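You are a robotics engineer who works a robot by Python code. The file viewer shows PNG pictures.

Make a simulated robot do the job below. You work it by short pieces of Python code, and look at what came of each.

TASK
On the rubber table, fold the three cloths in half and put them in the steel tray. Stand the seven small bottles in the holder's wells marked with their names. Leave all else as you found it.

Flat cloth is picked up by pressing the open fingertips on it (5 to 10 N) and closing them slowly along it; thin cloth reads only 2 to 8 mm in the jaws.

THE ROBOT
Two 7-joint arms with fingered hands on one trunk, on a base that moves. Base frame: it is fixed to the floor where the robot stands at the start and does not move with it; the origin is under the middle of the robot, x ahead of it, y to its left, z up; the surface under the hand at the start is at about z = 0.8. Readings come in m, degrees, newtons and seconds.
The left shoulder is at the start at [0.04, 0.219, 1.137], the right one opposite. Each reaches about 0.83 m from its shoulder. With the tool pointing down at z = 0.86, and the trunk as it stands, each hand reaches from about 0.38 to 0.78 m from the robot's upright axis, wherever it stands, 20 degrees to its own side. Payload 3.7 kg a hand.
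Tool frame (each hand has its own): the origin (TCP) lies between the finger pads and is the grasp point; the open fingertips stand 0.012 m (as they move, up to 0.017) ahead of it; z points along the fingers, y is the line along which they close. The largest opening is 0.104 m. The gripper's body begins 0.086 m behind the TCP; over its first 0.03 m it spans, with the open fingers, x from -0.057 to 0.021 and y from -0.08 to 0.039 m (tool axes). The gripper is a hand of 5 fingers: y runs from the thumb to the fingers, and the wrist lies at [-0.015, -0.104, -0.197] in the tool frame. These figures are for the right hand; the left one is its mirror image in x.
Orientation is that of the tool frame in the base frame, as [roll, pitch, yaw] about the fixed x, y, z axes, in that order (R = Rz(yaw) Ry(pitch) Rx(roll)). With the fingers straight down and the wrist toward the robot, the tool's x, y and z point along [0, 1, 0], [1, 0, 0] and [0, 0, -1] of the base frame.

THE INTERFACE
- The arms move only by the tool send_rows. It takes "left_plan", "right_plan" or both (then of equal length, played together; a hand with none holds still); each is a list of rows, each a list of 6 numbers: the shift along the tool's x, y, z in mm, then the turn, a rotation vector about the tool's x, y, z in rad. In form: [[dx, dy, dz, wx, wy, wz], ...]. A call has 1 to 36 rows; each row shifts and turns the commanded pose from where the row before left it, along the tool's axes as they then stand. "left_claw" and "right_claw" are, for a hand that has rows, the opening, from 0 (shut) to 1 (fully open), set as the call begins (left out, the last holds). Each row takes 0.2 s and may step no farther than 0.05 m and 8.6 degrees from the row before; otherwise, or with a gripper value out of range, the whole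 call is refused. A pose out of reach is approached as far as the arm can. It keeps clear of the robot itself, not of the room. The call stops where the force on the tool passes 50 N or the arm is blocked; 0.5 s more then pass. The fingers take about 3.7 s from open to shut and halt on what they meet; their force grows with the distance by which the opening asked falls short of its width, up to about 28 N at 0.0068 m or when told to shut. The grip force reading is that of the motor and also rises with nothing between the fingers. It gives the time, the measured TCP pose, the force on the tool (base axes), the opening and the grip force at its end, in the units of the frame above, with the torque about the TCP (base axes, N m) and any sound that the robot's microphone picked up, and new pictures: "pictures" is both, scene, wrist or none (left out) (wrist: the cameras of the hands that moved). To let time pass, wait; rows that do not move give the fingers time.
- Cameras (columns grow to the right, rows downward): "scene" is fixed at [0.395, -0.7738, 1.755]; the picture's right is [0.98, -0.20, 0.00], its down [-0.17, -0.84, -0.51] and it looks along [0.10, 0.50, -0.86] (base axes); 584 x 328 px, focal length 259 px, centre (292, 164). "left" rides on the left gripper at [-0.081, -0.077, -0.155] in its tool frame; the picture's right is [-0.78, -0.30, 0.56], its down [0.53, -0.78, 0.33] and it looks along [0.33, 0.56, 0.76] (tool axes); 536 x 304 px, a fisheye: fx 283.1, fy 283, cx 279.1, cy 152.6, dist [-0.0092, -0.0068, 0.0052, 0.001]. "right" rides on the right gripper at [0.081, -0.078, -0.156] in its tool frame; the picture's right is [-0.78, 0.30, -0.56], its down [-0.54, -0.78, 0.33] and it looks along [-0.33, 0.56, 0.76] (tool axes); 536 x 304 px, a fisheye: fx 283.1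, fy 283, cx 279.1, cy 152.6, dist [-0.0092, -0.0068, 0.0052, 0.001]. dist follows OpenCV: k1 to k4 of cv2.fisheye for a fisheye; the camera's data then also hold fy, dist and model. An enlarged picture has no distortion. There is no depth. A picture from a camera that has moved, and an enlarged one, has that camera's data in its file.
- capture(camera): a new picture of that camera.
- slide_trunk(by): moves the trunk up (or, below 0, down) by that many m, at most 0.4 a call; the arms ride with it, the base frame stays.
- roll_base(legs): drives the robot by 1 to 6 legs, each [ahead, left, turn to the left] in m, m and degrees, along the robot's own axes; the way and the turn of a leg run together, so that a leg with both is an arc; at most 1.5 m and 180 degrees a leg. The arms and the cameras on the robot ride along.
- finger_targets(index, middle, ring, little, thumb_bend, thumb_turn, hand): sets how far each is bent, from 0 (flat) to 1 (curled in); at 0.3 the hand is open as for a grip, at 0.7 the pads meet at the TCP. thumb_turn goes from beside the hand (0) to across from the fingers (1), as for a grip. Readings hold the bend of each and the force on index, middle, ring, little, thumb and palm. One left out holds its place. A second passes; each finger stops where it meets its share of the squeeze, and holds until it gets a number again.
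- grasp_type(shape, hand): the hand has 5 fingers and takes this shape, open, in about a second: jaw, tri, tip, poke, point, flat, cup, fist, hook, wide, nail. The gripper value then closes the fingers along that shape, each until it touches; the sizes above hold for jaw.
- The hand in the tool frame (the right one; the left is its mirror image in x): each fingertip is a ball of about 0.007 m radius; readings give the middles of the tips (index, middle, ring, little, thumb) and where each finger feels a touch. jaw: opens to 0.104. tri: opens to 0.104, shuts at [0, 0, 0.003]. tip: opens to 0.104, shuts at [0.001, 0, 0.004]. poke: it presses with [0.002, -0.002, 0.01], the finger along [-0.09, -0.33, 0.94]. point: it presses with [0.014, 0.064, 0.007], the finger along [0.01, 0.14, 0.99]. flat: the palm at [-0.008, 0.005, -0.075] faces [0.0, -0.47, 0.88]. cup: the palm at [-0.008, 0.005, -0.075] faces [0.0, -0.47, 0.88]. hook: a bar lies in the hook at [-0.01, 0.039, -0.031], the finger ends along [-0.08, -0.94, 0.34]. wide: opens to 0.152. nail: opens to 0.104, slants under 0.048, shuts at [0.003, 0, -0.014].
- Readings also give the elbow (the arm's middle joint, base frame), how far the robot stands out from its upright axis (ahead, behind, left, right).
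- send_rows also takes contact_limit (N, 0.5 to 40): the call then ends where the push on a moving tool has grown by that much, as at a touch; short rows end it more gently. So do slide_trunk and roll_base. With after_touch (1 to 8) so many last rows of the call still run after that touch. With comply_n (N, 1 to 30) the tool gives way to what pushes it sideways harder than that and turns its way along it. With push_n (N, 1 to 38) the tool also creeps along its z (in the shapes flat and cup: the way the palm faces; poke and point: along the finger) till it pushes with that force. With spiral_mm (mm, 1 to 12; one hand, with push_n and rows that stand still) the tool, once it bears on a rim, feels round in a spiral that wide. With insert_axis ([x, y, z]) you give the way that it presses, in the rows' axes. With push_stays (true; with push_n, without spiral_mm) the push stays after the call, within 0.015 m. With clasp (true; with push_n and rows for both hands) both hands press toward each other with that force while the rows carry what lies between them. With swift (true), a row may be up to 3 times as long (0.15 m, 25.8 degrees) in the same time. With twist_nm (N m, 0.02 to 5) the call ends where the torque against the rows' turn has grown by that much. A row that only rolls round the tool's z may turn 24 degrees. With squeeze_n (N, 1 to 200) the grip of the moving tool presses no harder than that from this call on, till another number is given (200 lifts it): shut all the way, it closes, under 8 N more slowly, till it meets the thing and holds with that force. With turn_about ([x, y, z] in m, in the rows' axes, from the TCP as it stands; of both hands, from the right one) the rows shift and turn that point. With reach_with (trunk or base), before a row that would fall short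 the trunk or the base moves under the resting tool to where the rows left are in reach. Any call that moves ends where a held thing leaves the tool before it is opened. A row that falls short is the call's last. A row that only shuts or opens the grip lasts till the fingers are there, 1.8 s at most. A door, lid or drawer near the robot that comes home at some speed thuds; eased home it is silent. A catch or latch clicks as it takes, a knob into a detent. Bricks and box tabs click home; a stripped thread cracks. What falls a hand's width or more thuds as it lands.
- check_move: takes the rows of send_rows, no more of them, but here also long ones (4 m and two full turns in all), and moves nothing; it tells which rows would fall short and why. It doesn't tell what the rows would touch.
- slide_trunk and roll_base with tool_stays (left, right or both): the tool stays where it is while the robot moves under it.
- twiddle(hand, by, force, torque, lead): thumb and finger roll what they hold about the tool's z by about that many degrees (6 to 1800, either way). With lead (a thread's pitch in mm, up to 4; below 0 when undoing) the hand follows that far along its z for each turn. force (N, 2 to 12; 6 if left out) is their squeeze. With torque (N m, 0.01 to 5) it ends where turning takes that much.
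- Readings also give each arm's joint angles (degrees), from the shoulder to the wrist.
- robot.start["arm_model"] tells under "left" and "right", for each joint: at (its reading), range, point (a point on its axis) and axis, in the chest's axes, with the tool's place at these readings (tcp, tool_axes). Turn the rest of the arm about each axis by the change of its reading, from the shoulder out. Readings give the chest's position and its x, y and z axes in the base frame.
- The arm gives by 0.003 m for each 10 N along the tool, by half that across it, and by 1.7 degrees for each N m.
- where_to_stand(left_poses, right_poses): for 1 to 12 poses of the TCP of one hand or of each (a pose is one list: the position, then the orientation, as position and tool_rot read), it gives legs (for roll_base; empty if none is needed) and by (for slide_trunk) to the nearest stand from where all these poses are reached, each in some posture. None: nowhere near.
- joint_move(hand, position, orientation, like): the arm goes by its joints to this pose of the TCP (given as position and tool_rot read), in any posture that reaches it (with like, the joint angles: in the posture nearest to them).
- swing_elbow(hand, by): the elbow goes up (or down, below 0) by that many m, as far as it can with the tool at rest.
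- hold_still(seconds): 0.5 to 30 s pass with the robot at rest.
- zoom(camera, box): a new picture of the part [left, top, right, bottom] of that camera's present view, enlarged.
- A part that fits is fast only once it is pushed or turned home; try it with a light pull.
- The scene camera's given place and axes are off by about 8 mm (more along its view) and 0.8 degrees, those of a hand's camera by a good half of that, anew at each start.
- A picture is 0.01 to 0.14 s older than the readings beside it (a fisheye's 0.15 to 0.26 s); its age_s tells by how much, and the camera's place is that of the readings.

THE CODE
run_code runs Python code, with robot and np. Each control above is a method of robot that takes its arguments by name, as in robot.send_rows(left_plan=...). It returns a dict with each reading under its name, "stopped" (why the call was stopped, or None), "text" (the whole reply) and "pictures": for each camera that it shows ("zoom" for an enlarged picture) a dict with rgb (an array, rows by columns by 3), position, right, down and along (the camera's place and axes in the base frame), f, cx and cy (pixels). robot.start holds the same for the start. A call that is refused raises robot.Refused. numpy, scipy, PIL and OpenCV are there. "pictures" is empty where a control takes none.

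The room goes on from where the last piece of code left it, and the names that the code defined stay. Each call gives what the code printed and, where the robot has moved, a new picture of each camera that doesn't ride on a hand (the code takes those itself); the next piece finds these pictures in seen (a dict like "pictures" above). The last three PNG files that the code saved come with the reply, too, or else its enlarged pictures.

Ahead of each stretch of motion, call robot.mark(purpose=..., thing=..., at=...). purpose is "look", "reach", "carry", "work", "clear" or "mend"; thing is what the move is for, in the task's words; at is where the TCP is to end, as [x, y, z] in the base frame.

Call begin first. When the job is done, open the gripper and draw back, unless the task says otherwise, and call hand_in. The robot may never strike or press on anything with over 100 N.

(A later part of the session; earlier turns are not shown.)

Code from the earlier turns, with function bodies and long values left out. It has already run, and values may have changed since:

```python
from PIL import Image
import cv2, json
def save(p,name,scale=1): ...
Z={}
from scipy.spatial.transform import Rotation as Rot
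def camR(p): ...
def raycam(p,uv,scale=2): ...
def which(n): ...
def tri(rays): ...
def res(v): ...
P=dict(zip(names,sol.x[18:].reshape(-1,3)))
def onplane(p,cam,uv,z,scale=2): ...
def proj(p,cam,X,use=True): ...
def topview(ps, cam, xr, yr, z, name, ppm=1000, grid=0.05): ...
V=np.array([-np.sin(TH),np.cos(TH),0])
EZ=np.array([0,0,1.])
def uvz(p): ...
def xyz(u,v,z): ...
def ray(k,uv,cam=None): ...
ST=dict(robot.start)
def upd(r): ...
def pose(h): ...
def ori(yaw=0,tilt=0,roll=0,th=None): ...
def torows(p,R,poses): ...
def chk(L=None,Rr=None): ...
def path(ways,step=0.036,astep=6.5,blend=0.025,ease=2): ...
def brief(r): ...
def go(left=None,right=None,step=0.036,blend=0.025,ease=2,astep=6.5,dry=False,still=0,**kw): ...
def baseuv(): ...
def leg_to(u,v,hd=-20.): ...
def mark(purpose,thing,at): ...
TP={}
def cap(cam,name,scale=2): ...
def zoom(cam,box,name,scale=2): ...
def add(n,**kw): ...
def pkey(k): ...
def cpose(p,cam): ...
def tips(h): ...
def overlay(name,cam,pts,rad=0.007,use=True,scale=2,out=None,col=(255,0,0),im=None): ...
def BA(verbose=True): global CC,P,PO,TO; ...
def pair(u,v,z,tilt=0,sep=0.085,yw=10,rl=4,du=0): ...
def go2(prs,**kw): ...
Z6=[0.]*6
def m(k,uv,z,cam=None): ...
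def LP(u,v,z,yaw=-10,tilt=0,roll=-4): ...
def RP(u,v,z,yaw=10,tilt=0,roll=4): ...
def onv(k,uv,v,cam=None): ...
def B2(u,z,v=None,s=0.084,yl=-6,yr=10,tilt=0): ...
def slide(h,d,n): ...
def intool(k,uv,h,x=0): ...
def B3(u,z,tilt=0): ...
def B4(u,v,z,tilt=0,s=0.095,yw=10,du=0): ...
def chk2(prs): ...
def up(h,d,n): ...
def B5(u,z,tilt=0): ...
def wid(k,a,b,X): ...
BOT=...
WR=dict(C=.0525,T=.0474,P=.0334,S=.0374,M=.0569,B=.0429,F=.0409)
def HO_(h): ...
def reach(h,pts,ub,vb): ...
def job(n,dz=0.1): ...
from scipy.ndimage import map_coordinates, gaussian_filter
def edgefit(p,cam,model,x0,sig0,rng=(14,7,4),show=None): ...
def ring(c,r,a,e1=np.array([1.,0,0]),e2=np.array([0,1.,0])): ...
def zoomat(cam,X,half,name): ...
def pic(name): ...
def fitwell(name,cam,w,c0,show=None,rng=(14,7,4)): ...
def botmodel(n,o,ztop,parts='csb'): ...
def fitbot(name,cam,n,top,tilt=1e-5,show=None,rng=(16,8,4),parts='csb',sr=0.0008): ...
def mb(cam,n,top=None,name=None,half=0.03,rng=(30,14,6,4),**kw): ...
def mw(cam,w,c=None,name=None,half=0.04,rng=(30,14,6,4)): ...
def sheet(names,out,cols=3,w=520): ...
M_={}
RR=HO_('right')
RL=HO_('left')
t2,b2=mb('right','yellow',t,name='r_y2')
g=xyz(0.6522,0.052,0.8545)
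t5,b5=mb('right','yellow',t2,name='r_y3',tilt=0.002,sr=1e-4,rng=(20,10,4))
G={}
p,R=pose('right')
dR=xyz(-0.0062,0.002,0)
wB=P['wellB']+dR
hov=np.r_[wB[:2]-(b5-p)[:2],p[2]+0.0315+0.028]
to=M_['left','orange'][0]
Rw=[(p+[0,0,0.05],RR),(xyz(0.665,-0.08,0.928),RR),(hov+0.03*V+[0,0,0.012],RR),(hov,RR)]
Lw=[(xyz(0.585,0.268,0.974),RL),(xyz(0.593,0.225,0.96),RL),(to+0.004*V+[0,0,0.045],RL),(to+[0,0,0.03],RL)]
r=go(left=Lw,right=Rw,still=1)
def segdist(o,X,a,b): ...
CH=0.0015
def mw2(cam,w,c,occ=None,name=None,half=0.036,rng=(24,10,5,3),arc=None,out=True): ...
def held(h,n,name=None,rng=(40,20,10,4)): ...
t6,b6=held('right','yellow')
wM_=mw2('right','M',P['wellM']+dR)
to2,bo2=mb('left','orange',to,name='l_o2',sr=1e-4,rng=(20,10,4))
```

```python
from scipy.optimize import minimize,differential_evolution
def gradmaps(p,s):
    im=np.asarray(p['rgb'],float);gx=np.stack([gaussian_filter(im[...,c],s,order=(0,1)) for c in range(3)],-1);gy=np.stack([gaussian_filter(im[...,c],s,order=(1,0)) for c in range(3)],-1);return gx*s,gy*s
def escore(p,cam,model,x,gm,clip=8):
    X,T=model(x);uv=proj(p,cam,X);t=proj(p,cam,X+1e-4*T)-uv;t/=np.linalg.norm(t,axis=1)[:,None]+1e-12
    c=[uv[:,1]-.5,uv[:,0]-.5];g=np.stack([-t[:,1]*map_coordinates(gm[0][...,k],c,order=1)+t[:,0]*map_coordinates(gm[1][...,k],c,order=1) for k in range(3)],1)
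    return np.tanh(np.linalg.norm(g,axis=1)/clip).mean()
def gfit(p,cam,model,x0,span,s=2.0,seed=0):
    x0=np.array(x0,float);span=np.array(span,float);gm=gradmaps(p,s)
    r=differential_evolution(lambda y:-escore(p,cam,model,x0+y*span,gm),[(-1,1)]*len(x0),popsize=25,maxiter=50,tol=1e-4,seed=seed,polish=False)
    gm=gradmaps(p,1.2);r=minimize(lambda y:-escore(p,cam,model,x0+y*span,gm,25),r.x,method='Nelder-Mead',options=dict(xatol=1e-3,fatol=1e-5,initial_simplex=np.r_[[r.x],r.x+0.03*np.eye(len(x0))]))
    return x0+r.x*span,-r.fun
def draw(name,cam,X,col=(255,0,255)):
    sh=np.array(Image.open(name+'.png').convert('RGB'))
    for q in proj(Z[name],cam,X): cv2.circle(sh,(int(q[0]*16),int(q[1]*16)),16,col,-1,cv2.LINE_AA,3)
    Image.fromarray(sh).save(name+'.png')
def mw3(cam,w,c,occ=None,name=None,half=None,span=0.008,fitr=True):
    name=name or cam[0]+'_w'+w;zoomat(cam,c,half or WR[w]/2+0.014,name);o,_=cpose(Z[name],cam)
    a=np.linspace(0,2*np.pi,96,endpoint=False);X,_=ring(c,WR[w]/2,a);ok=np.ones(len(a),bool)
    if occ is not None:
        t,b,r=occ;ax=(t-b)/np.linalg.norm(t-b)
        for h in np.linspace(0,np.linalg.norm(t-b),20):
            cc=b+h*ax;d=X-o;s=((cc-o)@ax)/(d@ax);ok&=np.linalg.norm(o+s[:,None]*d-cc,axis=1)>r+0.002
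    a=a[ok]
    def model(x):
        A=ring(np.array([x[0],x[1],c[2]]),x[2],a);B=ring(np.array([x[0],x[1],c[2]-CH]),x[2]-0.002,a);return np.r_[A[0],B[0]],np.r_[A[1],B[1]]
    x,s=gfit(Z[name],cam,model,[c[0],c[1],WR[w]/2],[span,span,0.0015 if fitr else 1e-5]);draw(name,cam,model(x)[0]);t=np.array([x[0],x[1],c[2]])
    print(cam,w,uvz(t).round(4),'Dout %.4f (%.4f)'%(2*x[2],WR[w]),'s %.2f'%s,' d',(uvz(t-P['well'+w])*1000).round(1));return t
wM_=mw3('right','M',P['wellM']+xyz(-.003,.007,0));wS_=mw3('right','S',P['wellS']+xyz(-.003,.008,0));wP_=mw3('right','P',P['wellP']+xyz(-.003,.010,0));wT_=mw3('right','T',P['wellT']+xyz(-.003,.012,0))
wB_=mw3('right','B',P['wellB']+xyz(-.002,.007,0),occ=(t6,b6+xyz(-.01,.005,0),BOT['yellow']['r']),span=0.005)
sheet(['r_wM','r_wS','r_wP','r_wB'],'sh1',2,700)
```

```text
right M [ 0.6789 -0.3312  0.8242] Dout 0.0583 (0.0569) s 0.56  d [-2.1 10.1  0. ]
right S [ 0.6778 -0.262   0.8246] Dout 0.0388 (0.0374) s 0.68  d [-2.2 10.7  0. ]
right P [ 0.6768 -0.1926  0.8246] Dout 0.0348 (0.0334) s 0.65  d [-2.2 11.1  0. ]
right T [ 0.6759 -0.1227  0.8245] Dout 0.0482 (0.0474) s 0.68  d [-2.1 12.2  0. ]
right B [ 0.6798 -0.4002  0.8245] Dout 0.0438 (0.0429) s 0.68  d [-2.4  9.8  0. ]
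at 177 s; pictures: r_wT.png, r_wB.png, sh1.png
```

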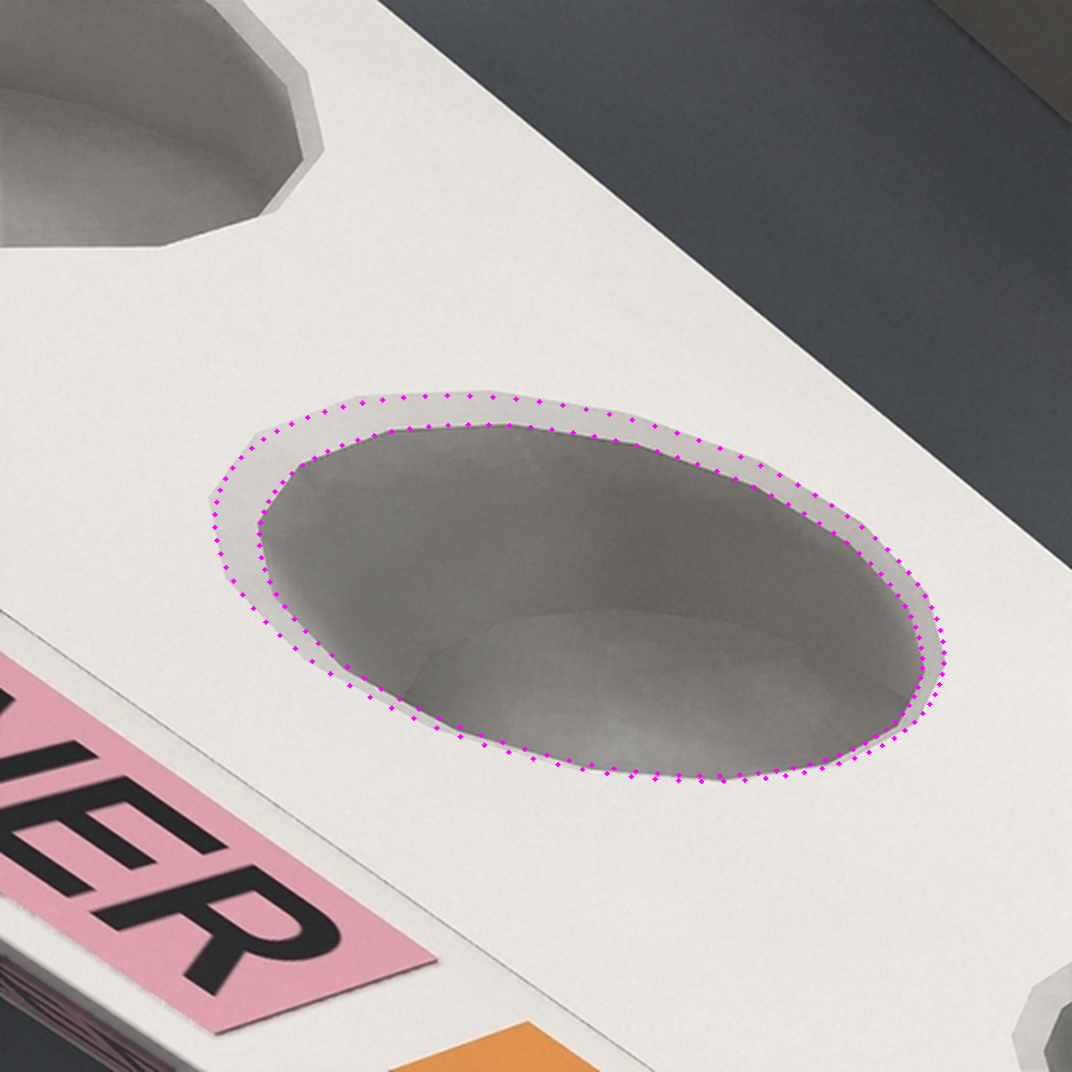

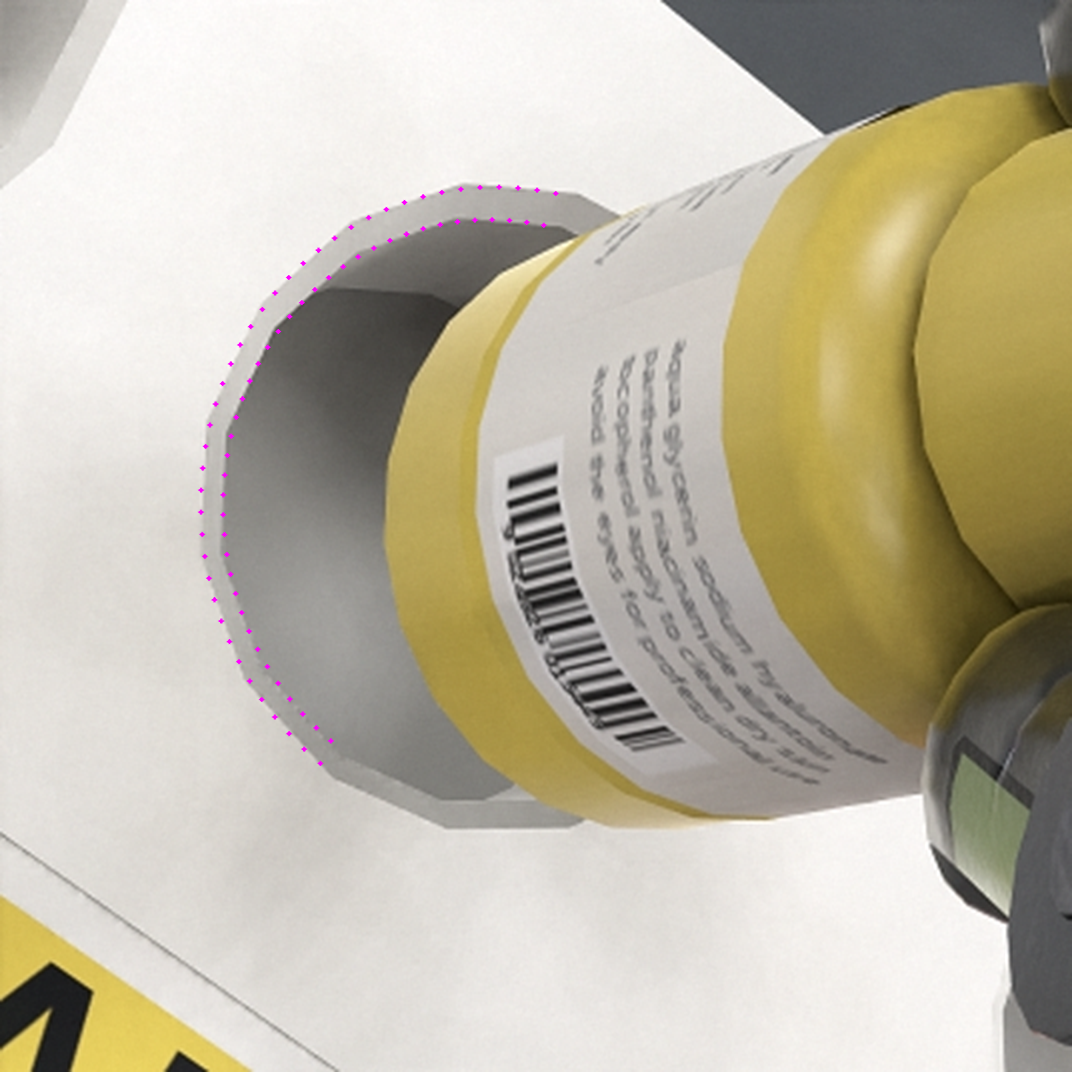

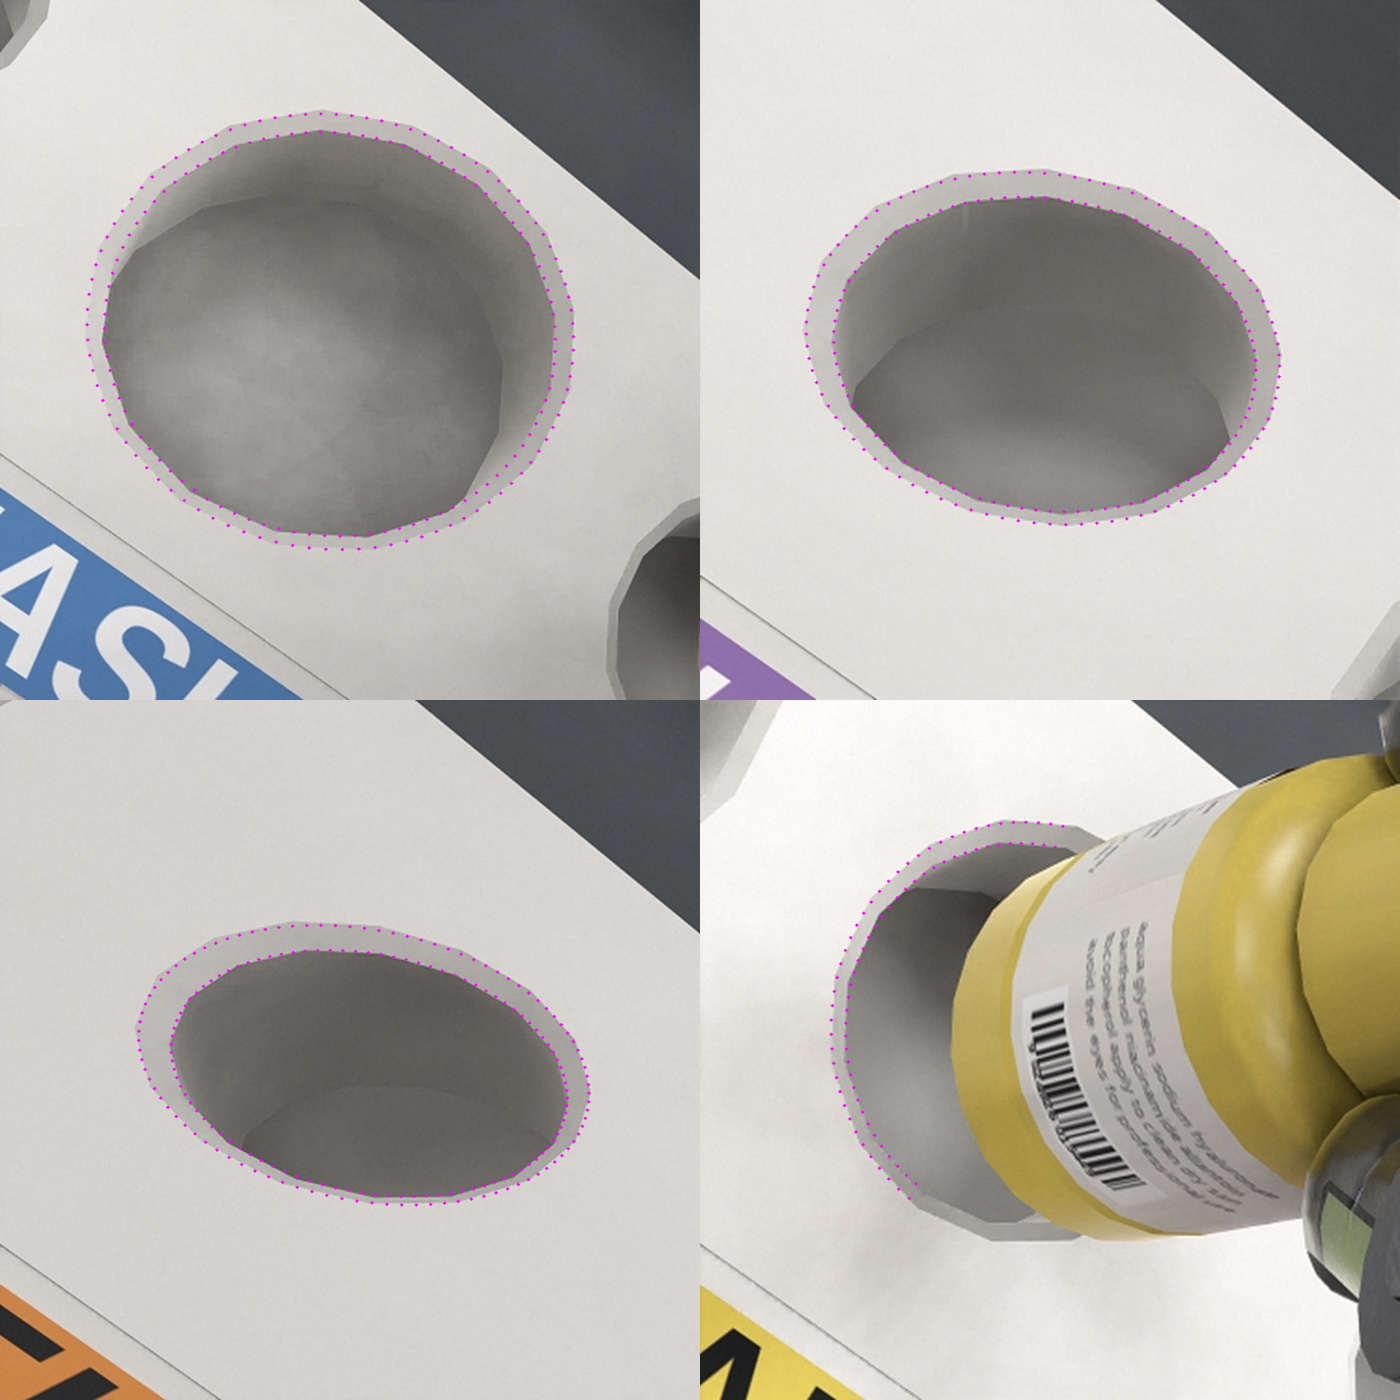

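```python
r=robot.capture(camera='right');print([k for k in r.keys()]);pc=r['pictures']['right'];p,R=pose('right');print(R.T@(pc['position']-p),(Z['r_b3']['position']-TP['r_b3'][0])@TP['r_b3'][1])
def held(h,n,name=None,span=0.014,parts='csb'):
    p,R=pose(h);top=p+R@G[n]['top'];name=name or h[0]+'_h';H=BOT[n]['H']
    zoomat(h,np.array([top,top-[0,0,H]]),0.016+BOT[n]['r'],name);o,_=cpose(Z[name],h)
    bm=botmodel(n,o,top[2],parts);sc=1.009
    model=lambda x:bm(np.array([x[0],x[1],x[2],x[3],BOT[n]['r']*sc-0.0001,0.0138]))
    x,s=gfit(Z[name],h,model,[top[0],top[1],0,0],[0.004,0.004,span,span]);draw(name,h,model(x)[0])
    t=np.array([x[0],x[1],top[2]]);b=np.array([x[0]+x[2],x[1]+x[3],top[2]-H])
    print(h,n,'top',uvz(t).round(4),'foot',uvz(b).round(4),'s %.2f'%s,'lean mm',(uvz(b-t)[:2]*1000).round(1),'deg',np.degrees(uvz(b-t)[:2]/H).round(1));return t,b
t6,b6=held('right','yellow');print(ST['right_fingertips'],ST['right_touch'])
```

```text
['stopped', 'text', 'taken', 'pictures']
[ 0.08108814 -0.0770269  -0.15571223] [ 0.08082413 -0.07724482 -0.1554413 ]
right yellow top [ 0.6775 -0.4082  0.9145] foot [ 0.6734 -0.4016  0.8502] s 0.78 lean mm [-4.   6.6] deg [-3.6  5.9]
[[0.009, 0.0165, 0.0042], [-0.0089, 0.0144, 0.0032], [-0.0254, -0.0042, -0.0652], [-0.0368, -0.0062, -0.0699], [-0.0004, -0.0199, 0.0035]] [[0.0094, 0.0123, 0.0039], [-0.0051, 0.0099, 0.0069], None, None, [0.001, -0.014, 0.0047]]
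at 177 s; pictures: r_h.png
```

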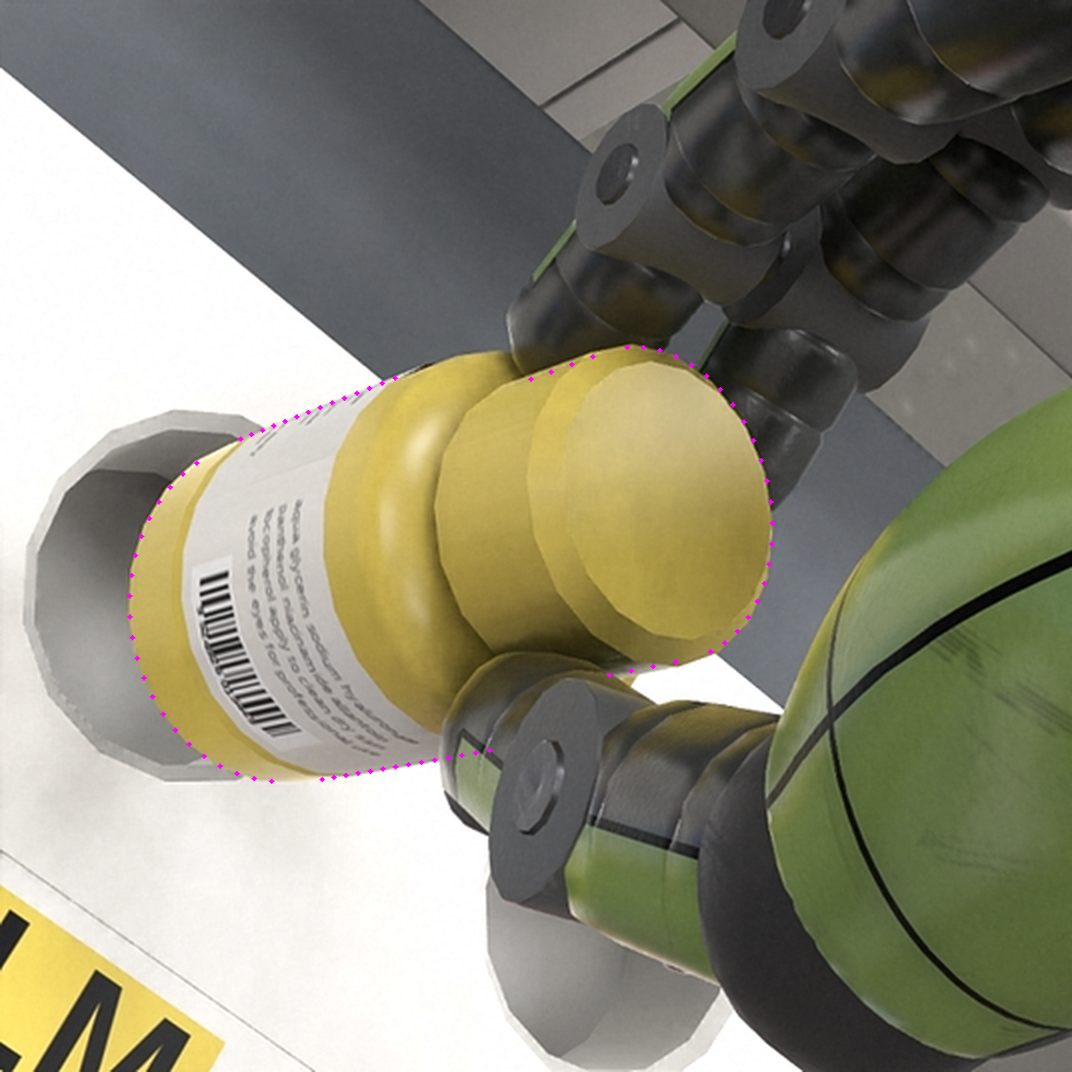

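```python
def aligned(h,t,b,w,dz):
    """TCP pose with the held bottle upright and its foot dz over the well's mouth"""
    p,R=pose(h);ax=(t-b)/np.linalg.norm(t-b);c=np.cross(ax,EZ);s=np.linalg.norm(c)
    Q=Rot.from_rotvec(c/s*np.arcsin(s)).as_matrix() if s>1e-9 else np.eye(3)
    return w+[0,0,dz]+Q@(p-b),Q@R
a1=aligned('right',t6,b6,wB_,0.008);a2=aligned('right',t6,b6,wB_,-0.031)
print(uvz(a1[0]),uvz(a2[0]))
gl=xyz(0.6062,0.136,0.862)
mark('carry','Balm bottle (yellow)',a2[0])
r=go(left=[(gl,RL)],right=[a1],ease=1.5,step=0.02,astep=3.5)
t7,b7=None,None
pr,Rr_=pose('right');print('foot now',uvz(pr+Rr_@(TP['r_h'][1].T@(b6-TP['r_h'][0]))).round(4),'well',uvz(wB_).round(4))
r=go(right=[a2],step=0.005,ease=0,contact_limit=3)
cap('right','r_b5')
```

```text
[ 0.67578201 -0.40003317  0.89423836] [ 0.67578201 -0.40003317  0.85523836]
t=178.2 stopped=None
 left uvz=[0.6058 0.1361 0.862 ] rot=[179.8, 0.0, 59.9] F(uvz)=[ 0.3 -0.2  0.2] w=0.0564 g=0.1 ff=[0.0, 0.1, 0.0, 0.1, 0.1, 0.0]
 right uvz=[ 0.6748 -0.4     0.8947] rot=[177.5, 6.0, 79.8] F(uvz)=[-0.2 -0.3 -0.1] w=0.0192 g=6.8 ff=[5.6, 2.4, 0.0, 0.0, 6.8, 0.0]
foot now [ 0.6787 -0.4002  0.8329] well [ 0.6798 -0.4002  0.8245]
t=179.6 stopped=stopped in row 5 (right hand): the force on the tool changed by as much as was asked; the commanded pose now lies on the row's line, as far along as the tool got
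 left uvz=[0.6057 0.1361 0.8621] rot=[179.8, 0.1, 59.9] F(uvz)=[ 0.3 -0.2  0.3] w=0.0564 g=0.0 ff=[0.0, 0.1, 0.1, 0.0, 0.1, 0.1]
 right uvz=[ 0.6756 -0.4003  0.8816] rot=[177.5, 6.0, 79.8] F(uvz)=[ 0.6 -0.4 -0.1] w=0.0192 g=6.6 ff=[5.7, 2.9, 0.1, 0.0, 7.1, 0.0]
at 180 s; pictures: scene, r_b5.png
```

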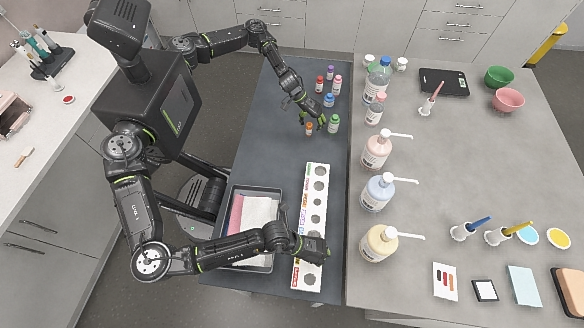

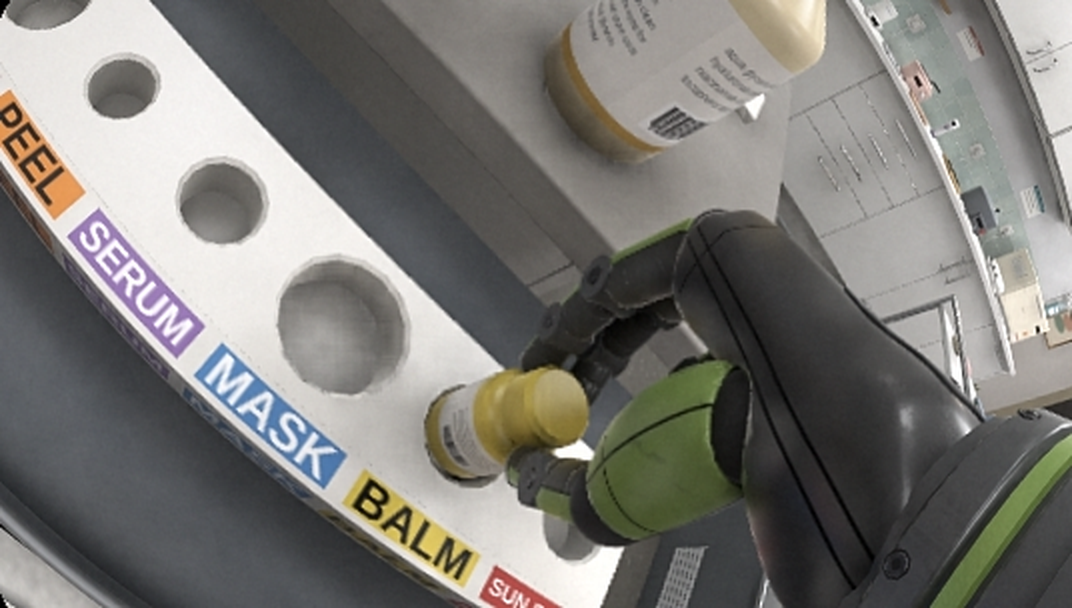

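```python
print(ST['text'][:600])
p,R=pose('right');p0,R0=TP['r_h'];G['yellow']['top']=R0.T@(t6-p0)
t7,b7=held('right','yellow',name='r_h2')
wM2=mw3('right','M',wM_,span=0.004);wS2=mw3('right','S',wS_,span=0.004)
print('B from neighbours',uvz(wB_+wM2-wM_).round(4))
zoomat('right',wB_,0.032,'r_z')
```

```text
clock: 179.6
left_position: [0.6157, -0.0793, 0.8621]
left_tool_rot: [179.8, 0.1, 59.9]
left_contact_force: [0.2, -0.3, 0.3]
left_wrist_torque: [0.05, 0.03, 0.02]
left_width: 0.0564
left_grip_force: 0.0
left_shape: tri
left_bend: [0.48, 0.48, 0.95, 0.96, 0.49, 1.0]
left_finger forces: [0.0, 0.1, 0.1, 0.0, 0.1, 0.1]
left_fingertips: [[-0.0083, 0.0347, 0.0042], [0.0088, 0.0346, 0.0041], [0.0254, -0.0072, -0.0544], [0.0368, -0.008, -0.0624], [0.0003, -0.0366, 0.0031]]
left_joint angles: [78.1, 50.6, -89.0, 105.7, 50.4, -59.8, 55.4]
left_elbow: [0.4399, 0.265, 1.0941]
right_position: [0.498, -0.60
right yellow top [ 0.6799 -0.4003  0.8846] foot [ 0.6791 -0.4021  0.8203] s 0.71 lean mm [-0.8 -1.8] deg [-0.7 -1.6]
right M [ 0.6779 -0.3341  0.8242] Dout 0.0584 (0.0569) s 0.52  d [-3.1  7.2  0. ]
right S [ 0.6767 -0.2648  0.8246] Dout 0.0390 (0.0374) s 0.67  d [-3.3  7.9  0. ]
B from neighbours [ 0.6788 -0.4031  0.8245]
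at 180 s; pictures: r_wM.png, r_wS.png, r_z.png
```

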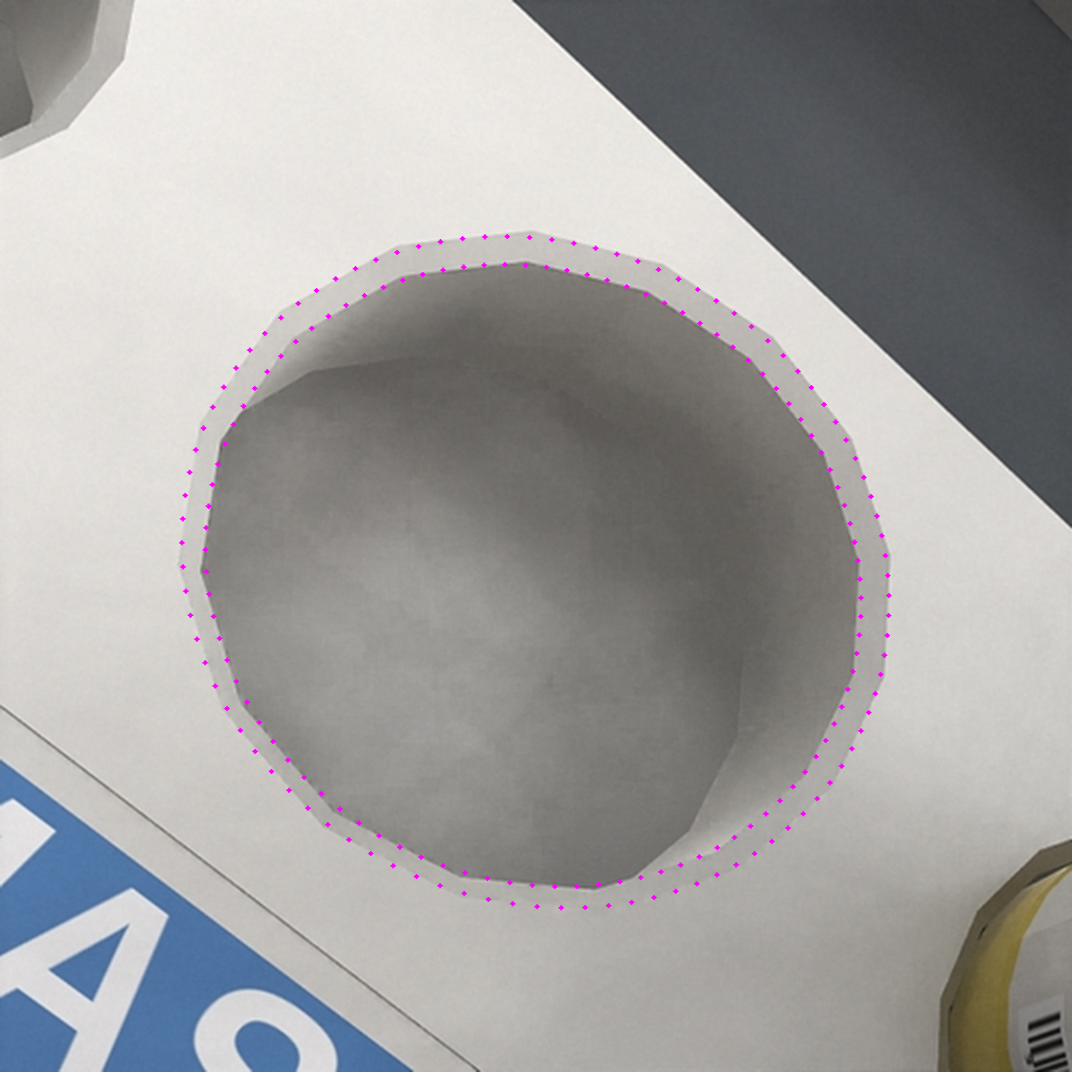

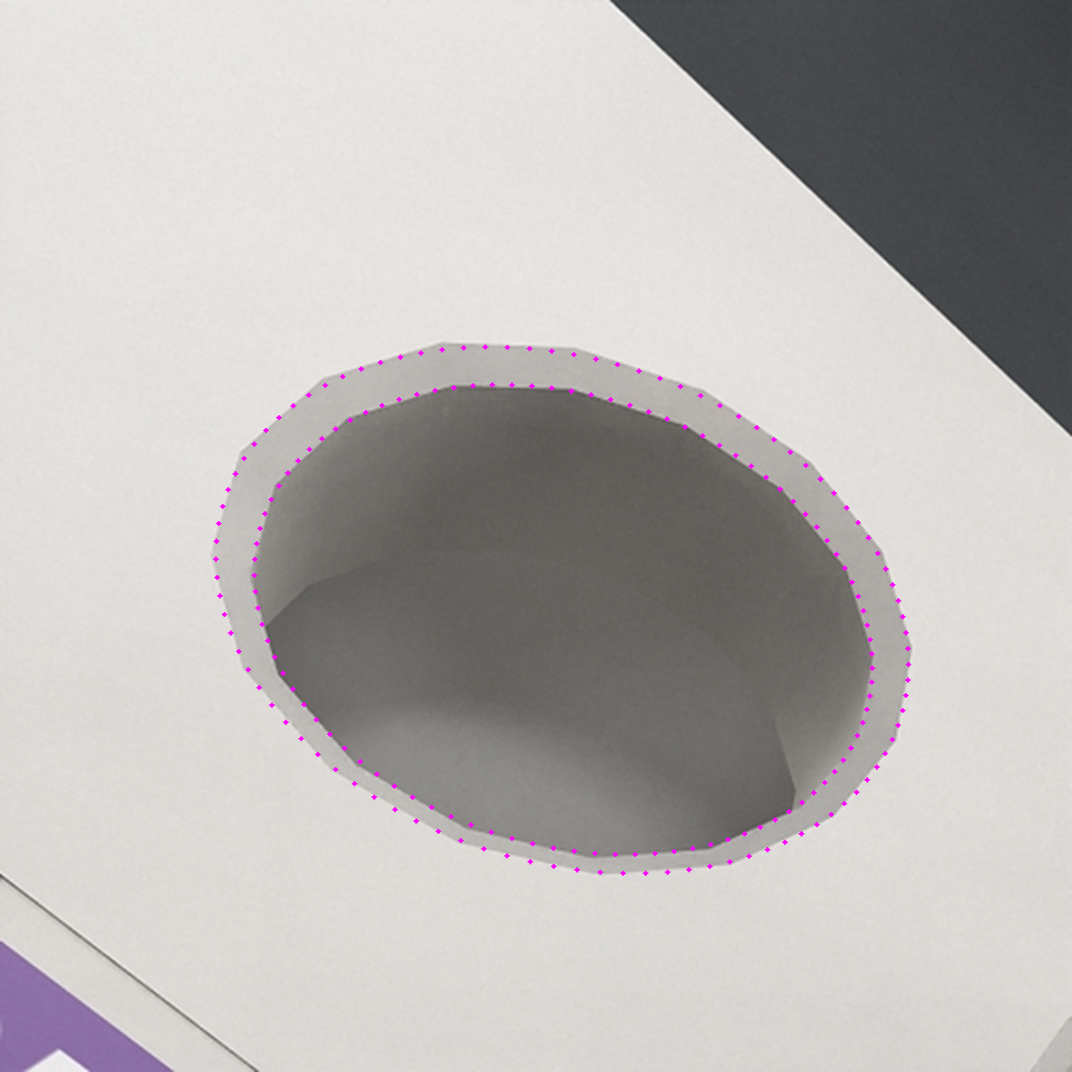

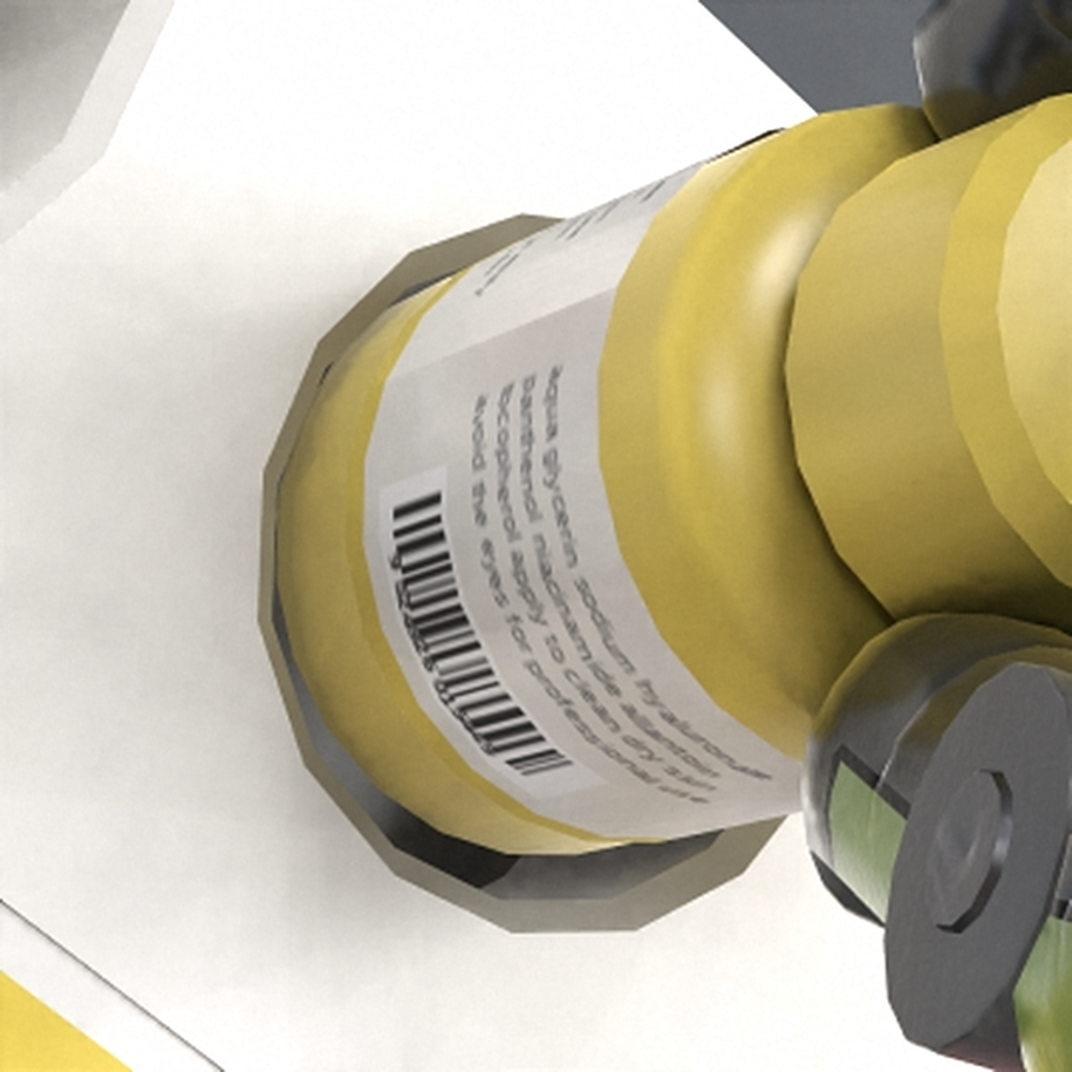

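```python
p,R=pose('right');sh=xyz(-0.001,-0.0026,0)
r=go(right=[(p+sh-[0,0,0.006],R),(p+sh-[0,0,0.030],R)],step=0.005,ease=0,blend=0.002,contact_limit=4)
zoomat('right',wB_,0.036,'r_z')
```

```text
t=181.6 stopped=stopped in row 7 (right hand): the force on the tool changed by as much as was asked; the commanded pose now lies on the row's line, as far along as the tool got
 left uvz=[0.6059 0.1359 0.8619] rot=[179.8, 0.1, 59.9] F(uvz)=[ 0.4  0.  -0.2] w=0.0564 g=0.0 ff=[0.1, 0.1, 0.1, 0.1, 0.0, 0.0]
 right uvz=[ 0.6746 -0.4023  0.8609] rot=[177.5, 6.0, 79.8] F(uvz)=[ 0.4 -0.1  0.3] w=0.0189 g=8.7 ff=[7.0, 2.8, 0.1, 0.0, 8.9, 0.0]
at 182 s; pictures: scene, r_z.png
```

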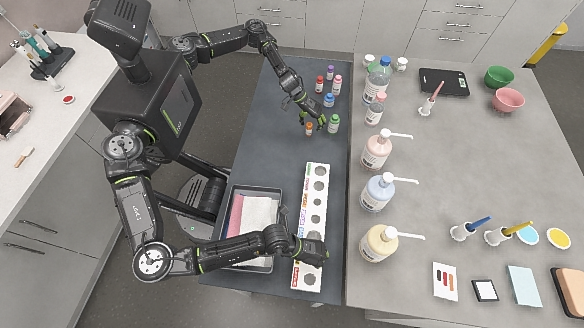

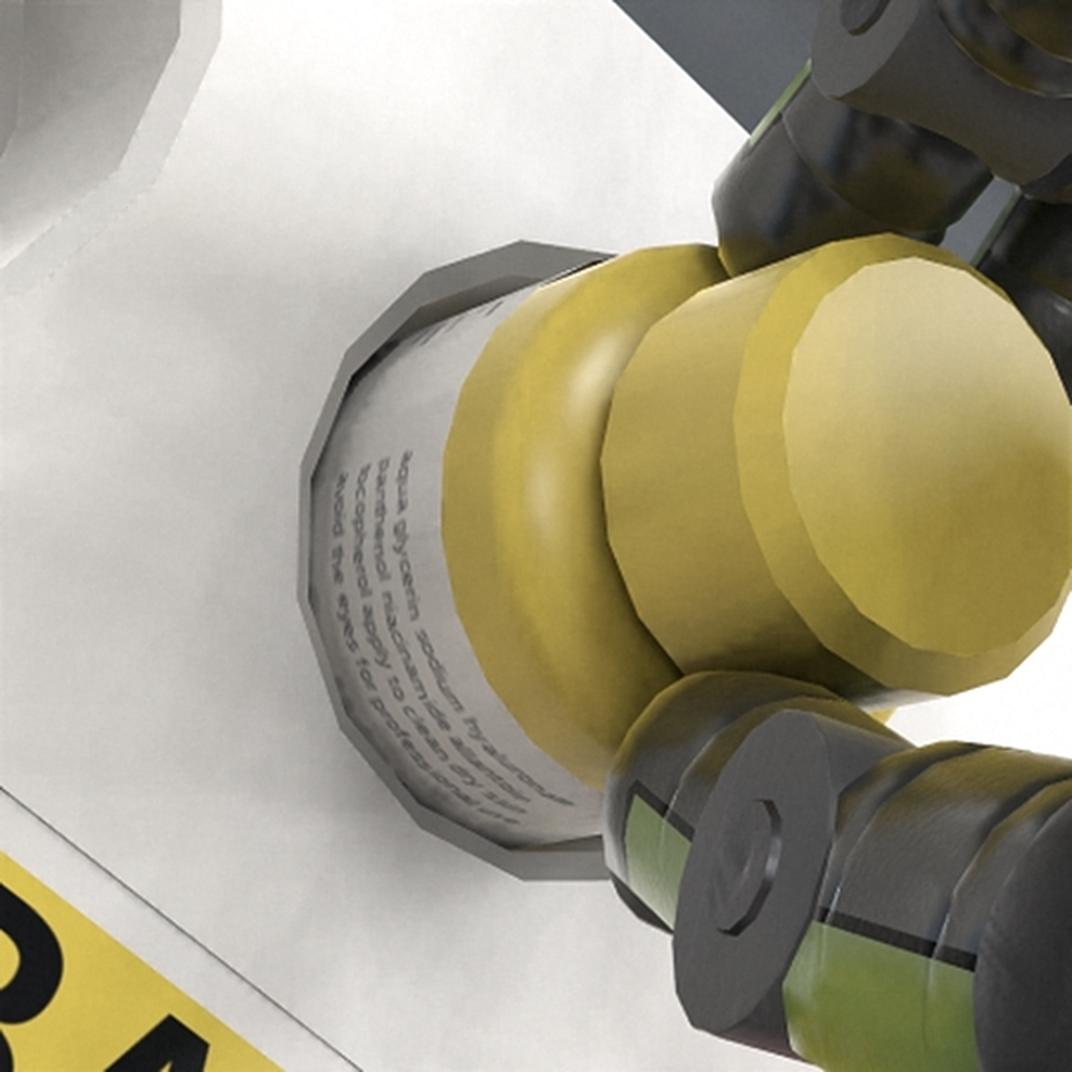

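```python
mark('reach','Peel bottle (orange)',gl)
r=upd(robot.send_rows(right_plan=[Z6],left_plan=[Z6],right_claw=0.5,left_claw=0.0,squeeze_n=11));print(brief(r));print(r['left_fingertips'],r.get('left_touch'))
def grabbed(h,n,top):
    p,R=pose(h);G[n]=dict(z0=p[2],top=R.T@(top-p));t,b=held(h,n,span=0.008);G[n]['top']=R.T@(t-p);G[n]['foot']=R.T@(b-p)
    T=np.array(ST[h+'_fingertips'])[[0,1,4]];A=np.c_[2*T[:,:2],np.ones(3)];s=np.linalg.solve(A,(T[:,:2]**2).sum(1))
    print('tip circle',s[:2].round(4),np.sqrt(s[2]+s[:2]@s[:2]).round(4),'camera top in tool',G[n]['top'].round(4));return t,b
t,b=grabbed('left','orange',to2)
```

```text
t=184.3 stopped=None
 left uvz=[0.6059 0.1361 0.8621] rot=[179.8, 0.1, 59.9] F(uvz)=[ 0.4 -0.3  0.1] w=0.0146 g=7.5 ff=[4.9, 0.7, 0.1, 0.0, 5.2, 0.0]
 right uvz=[ 0.6746 -0.4029  0.8605] rot=[177.5, 6.0, 79.8] F(uvz)=[ 0.3 -0.2  0.3] w=0.0527 g=0.1 ff=[0.0, 0.0, 0.0, 0.0, 0.1, 0.1]
[[-0.0091, 0.016, 0.0035], [0.0098, 0.0052, 0.0028], [0.0254, -0.007, -0.0599], [0.0355, -0.0068, -0.0657], [-0.0002, -0.0185, 0.0025]] [[-0.0093, 0.0119, 0.0045], [0.0049, 0.003, 0.003], None, None, [-0.0022, -0.0129, 0.0028]]
left orange top [0.6094 0.1311 0.867 ] foot [0.6081 0.133  0.793 ] s 0.72 lean mm [-1.3  1.9] deg [-1.   1.5]
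tip circle [-0.0067 -0.0018] 0.0179 camera top in tool [-0.0044  0.0044 -0.0049]
at 184 s; pictures: scene, l_h.png
```

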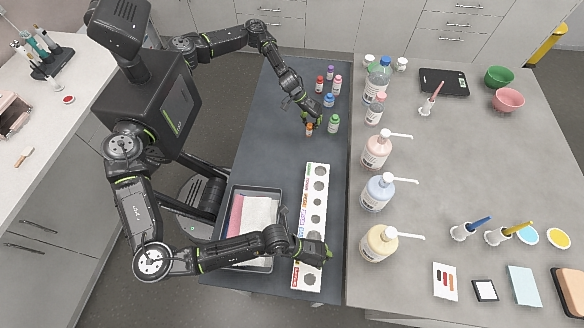

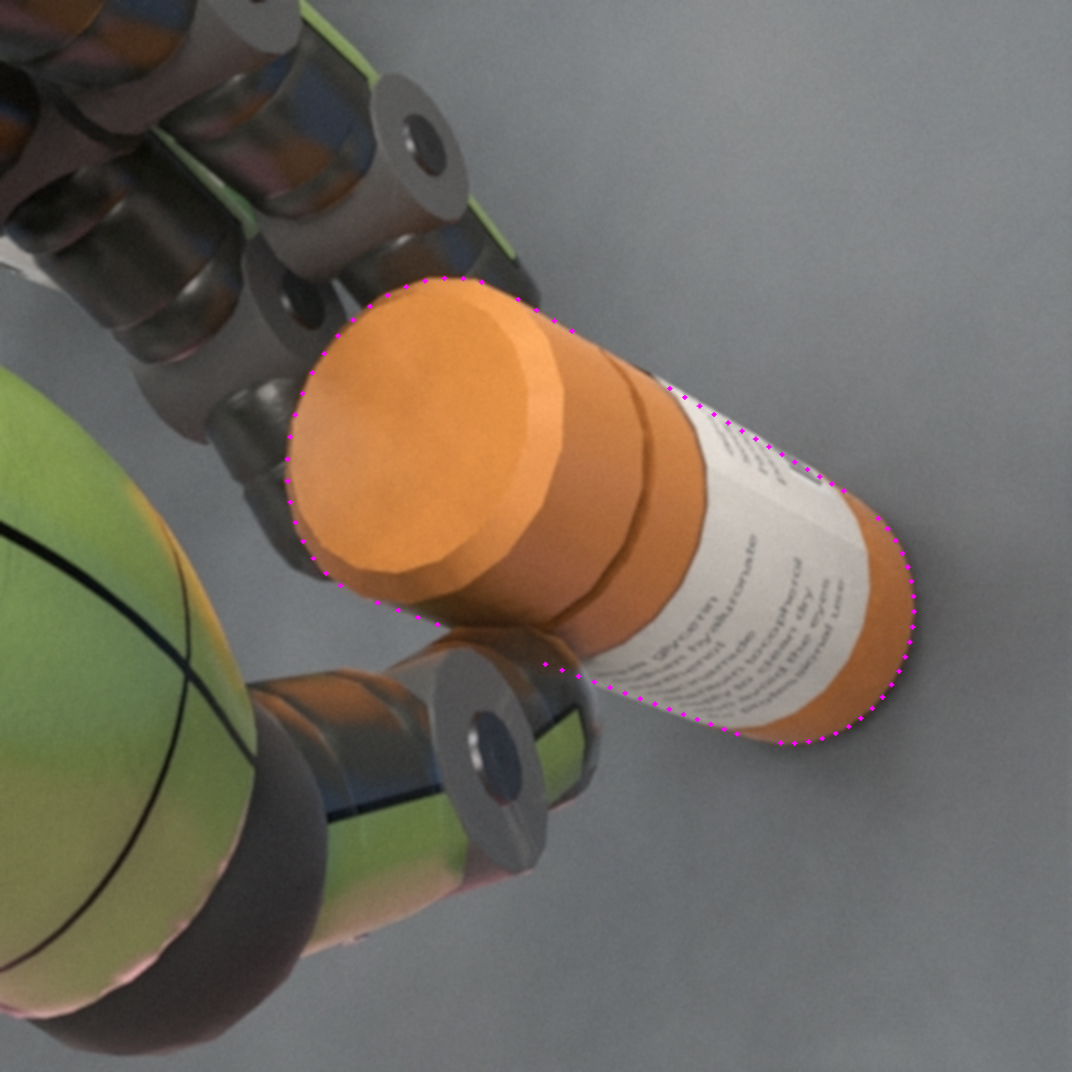

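```python
r=upd(robot.hold_still(seconds=0.5));print(brief(r));print(r['left_fingertips'],r.get('left_touch'),r['left_bend'])
t,b=held('left','orange',span=0.008)
```

```text
t=184.8 stopped=None
 left uvz=[0.606  0.1361 0.8622] rot=[179.8, 0.1, 59.9] F(uvz)=[ 0.5 -0.2  0. ] w=0.0135 g=8.0 ff=[6.7, 1.6, 0.1, 0.0, 7.0, 0.0]
 right uvz=[ 0.6749 -0.403   0.8604] rot=[177.5, 6.0, 79.8] F(uvz)=[-0.1 -0.1  0.2] w=0.0527 g=0.0 ff=[0.1, 0.1, 0.1, 0.1, 0.1, 0.1]
[[-0.0091, 0.016, 0.0035], [0.0093, 0.0045, 0.0028], [0.0249, -0.0059, -0.0642], [0.0366, -0.0063, -0.0694], [0.001, -0.0189, 0.0038]] [[-0.0088, 0.0115, 0.0043], [0.0035, 0.0024, 0.0026], None, None, [-0.0013, -0.0142, 0.0028]] [0.63, 0.71, 1.0, 1.0, 0.62, 1.0]
left orange top [0.6087 0.131  0.8671] foot [0.6081 0.1331 0.7931] s 0.72 lean mm [-0.6  2.1] deg [-0.5  1.6]
at 185 s; pictures: scene, l_h.png
```

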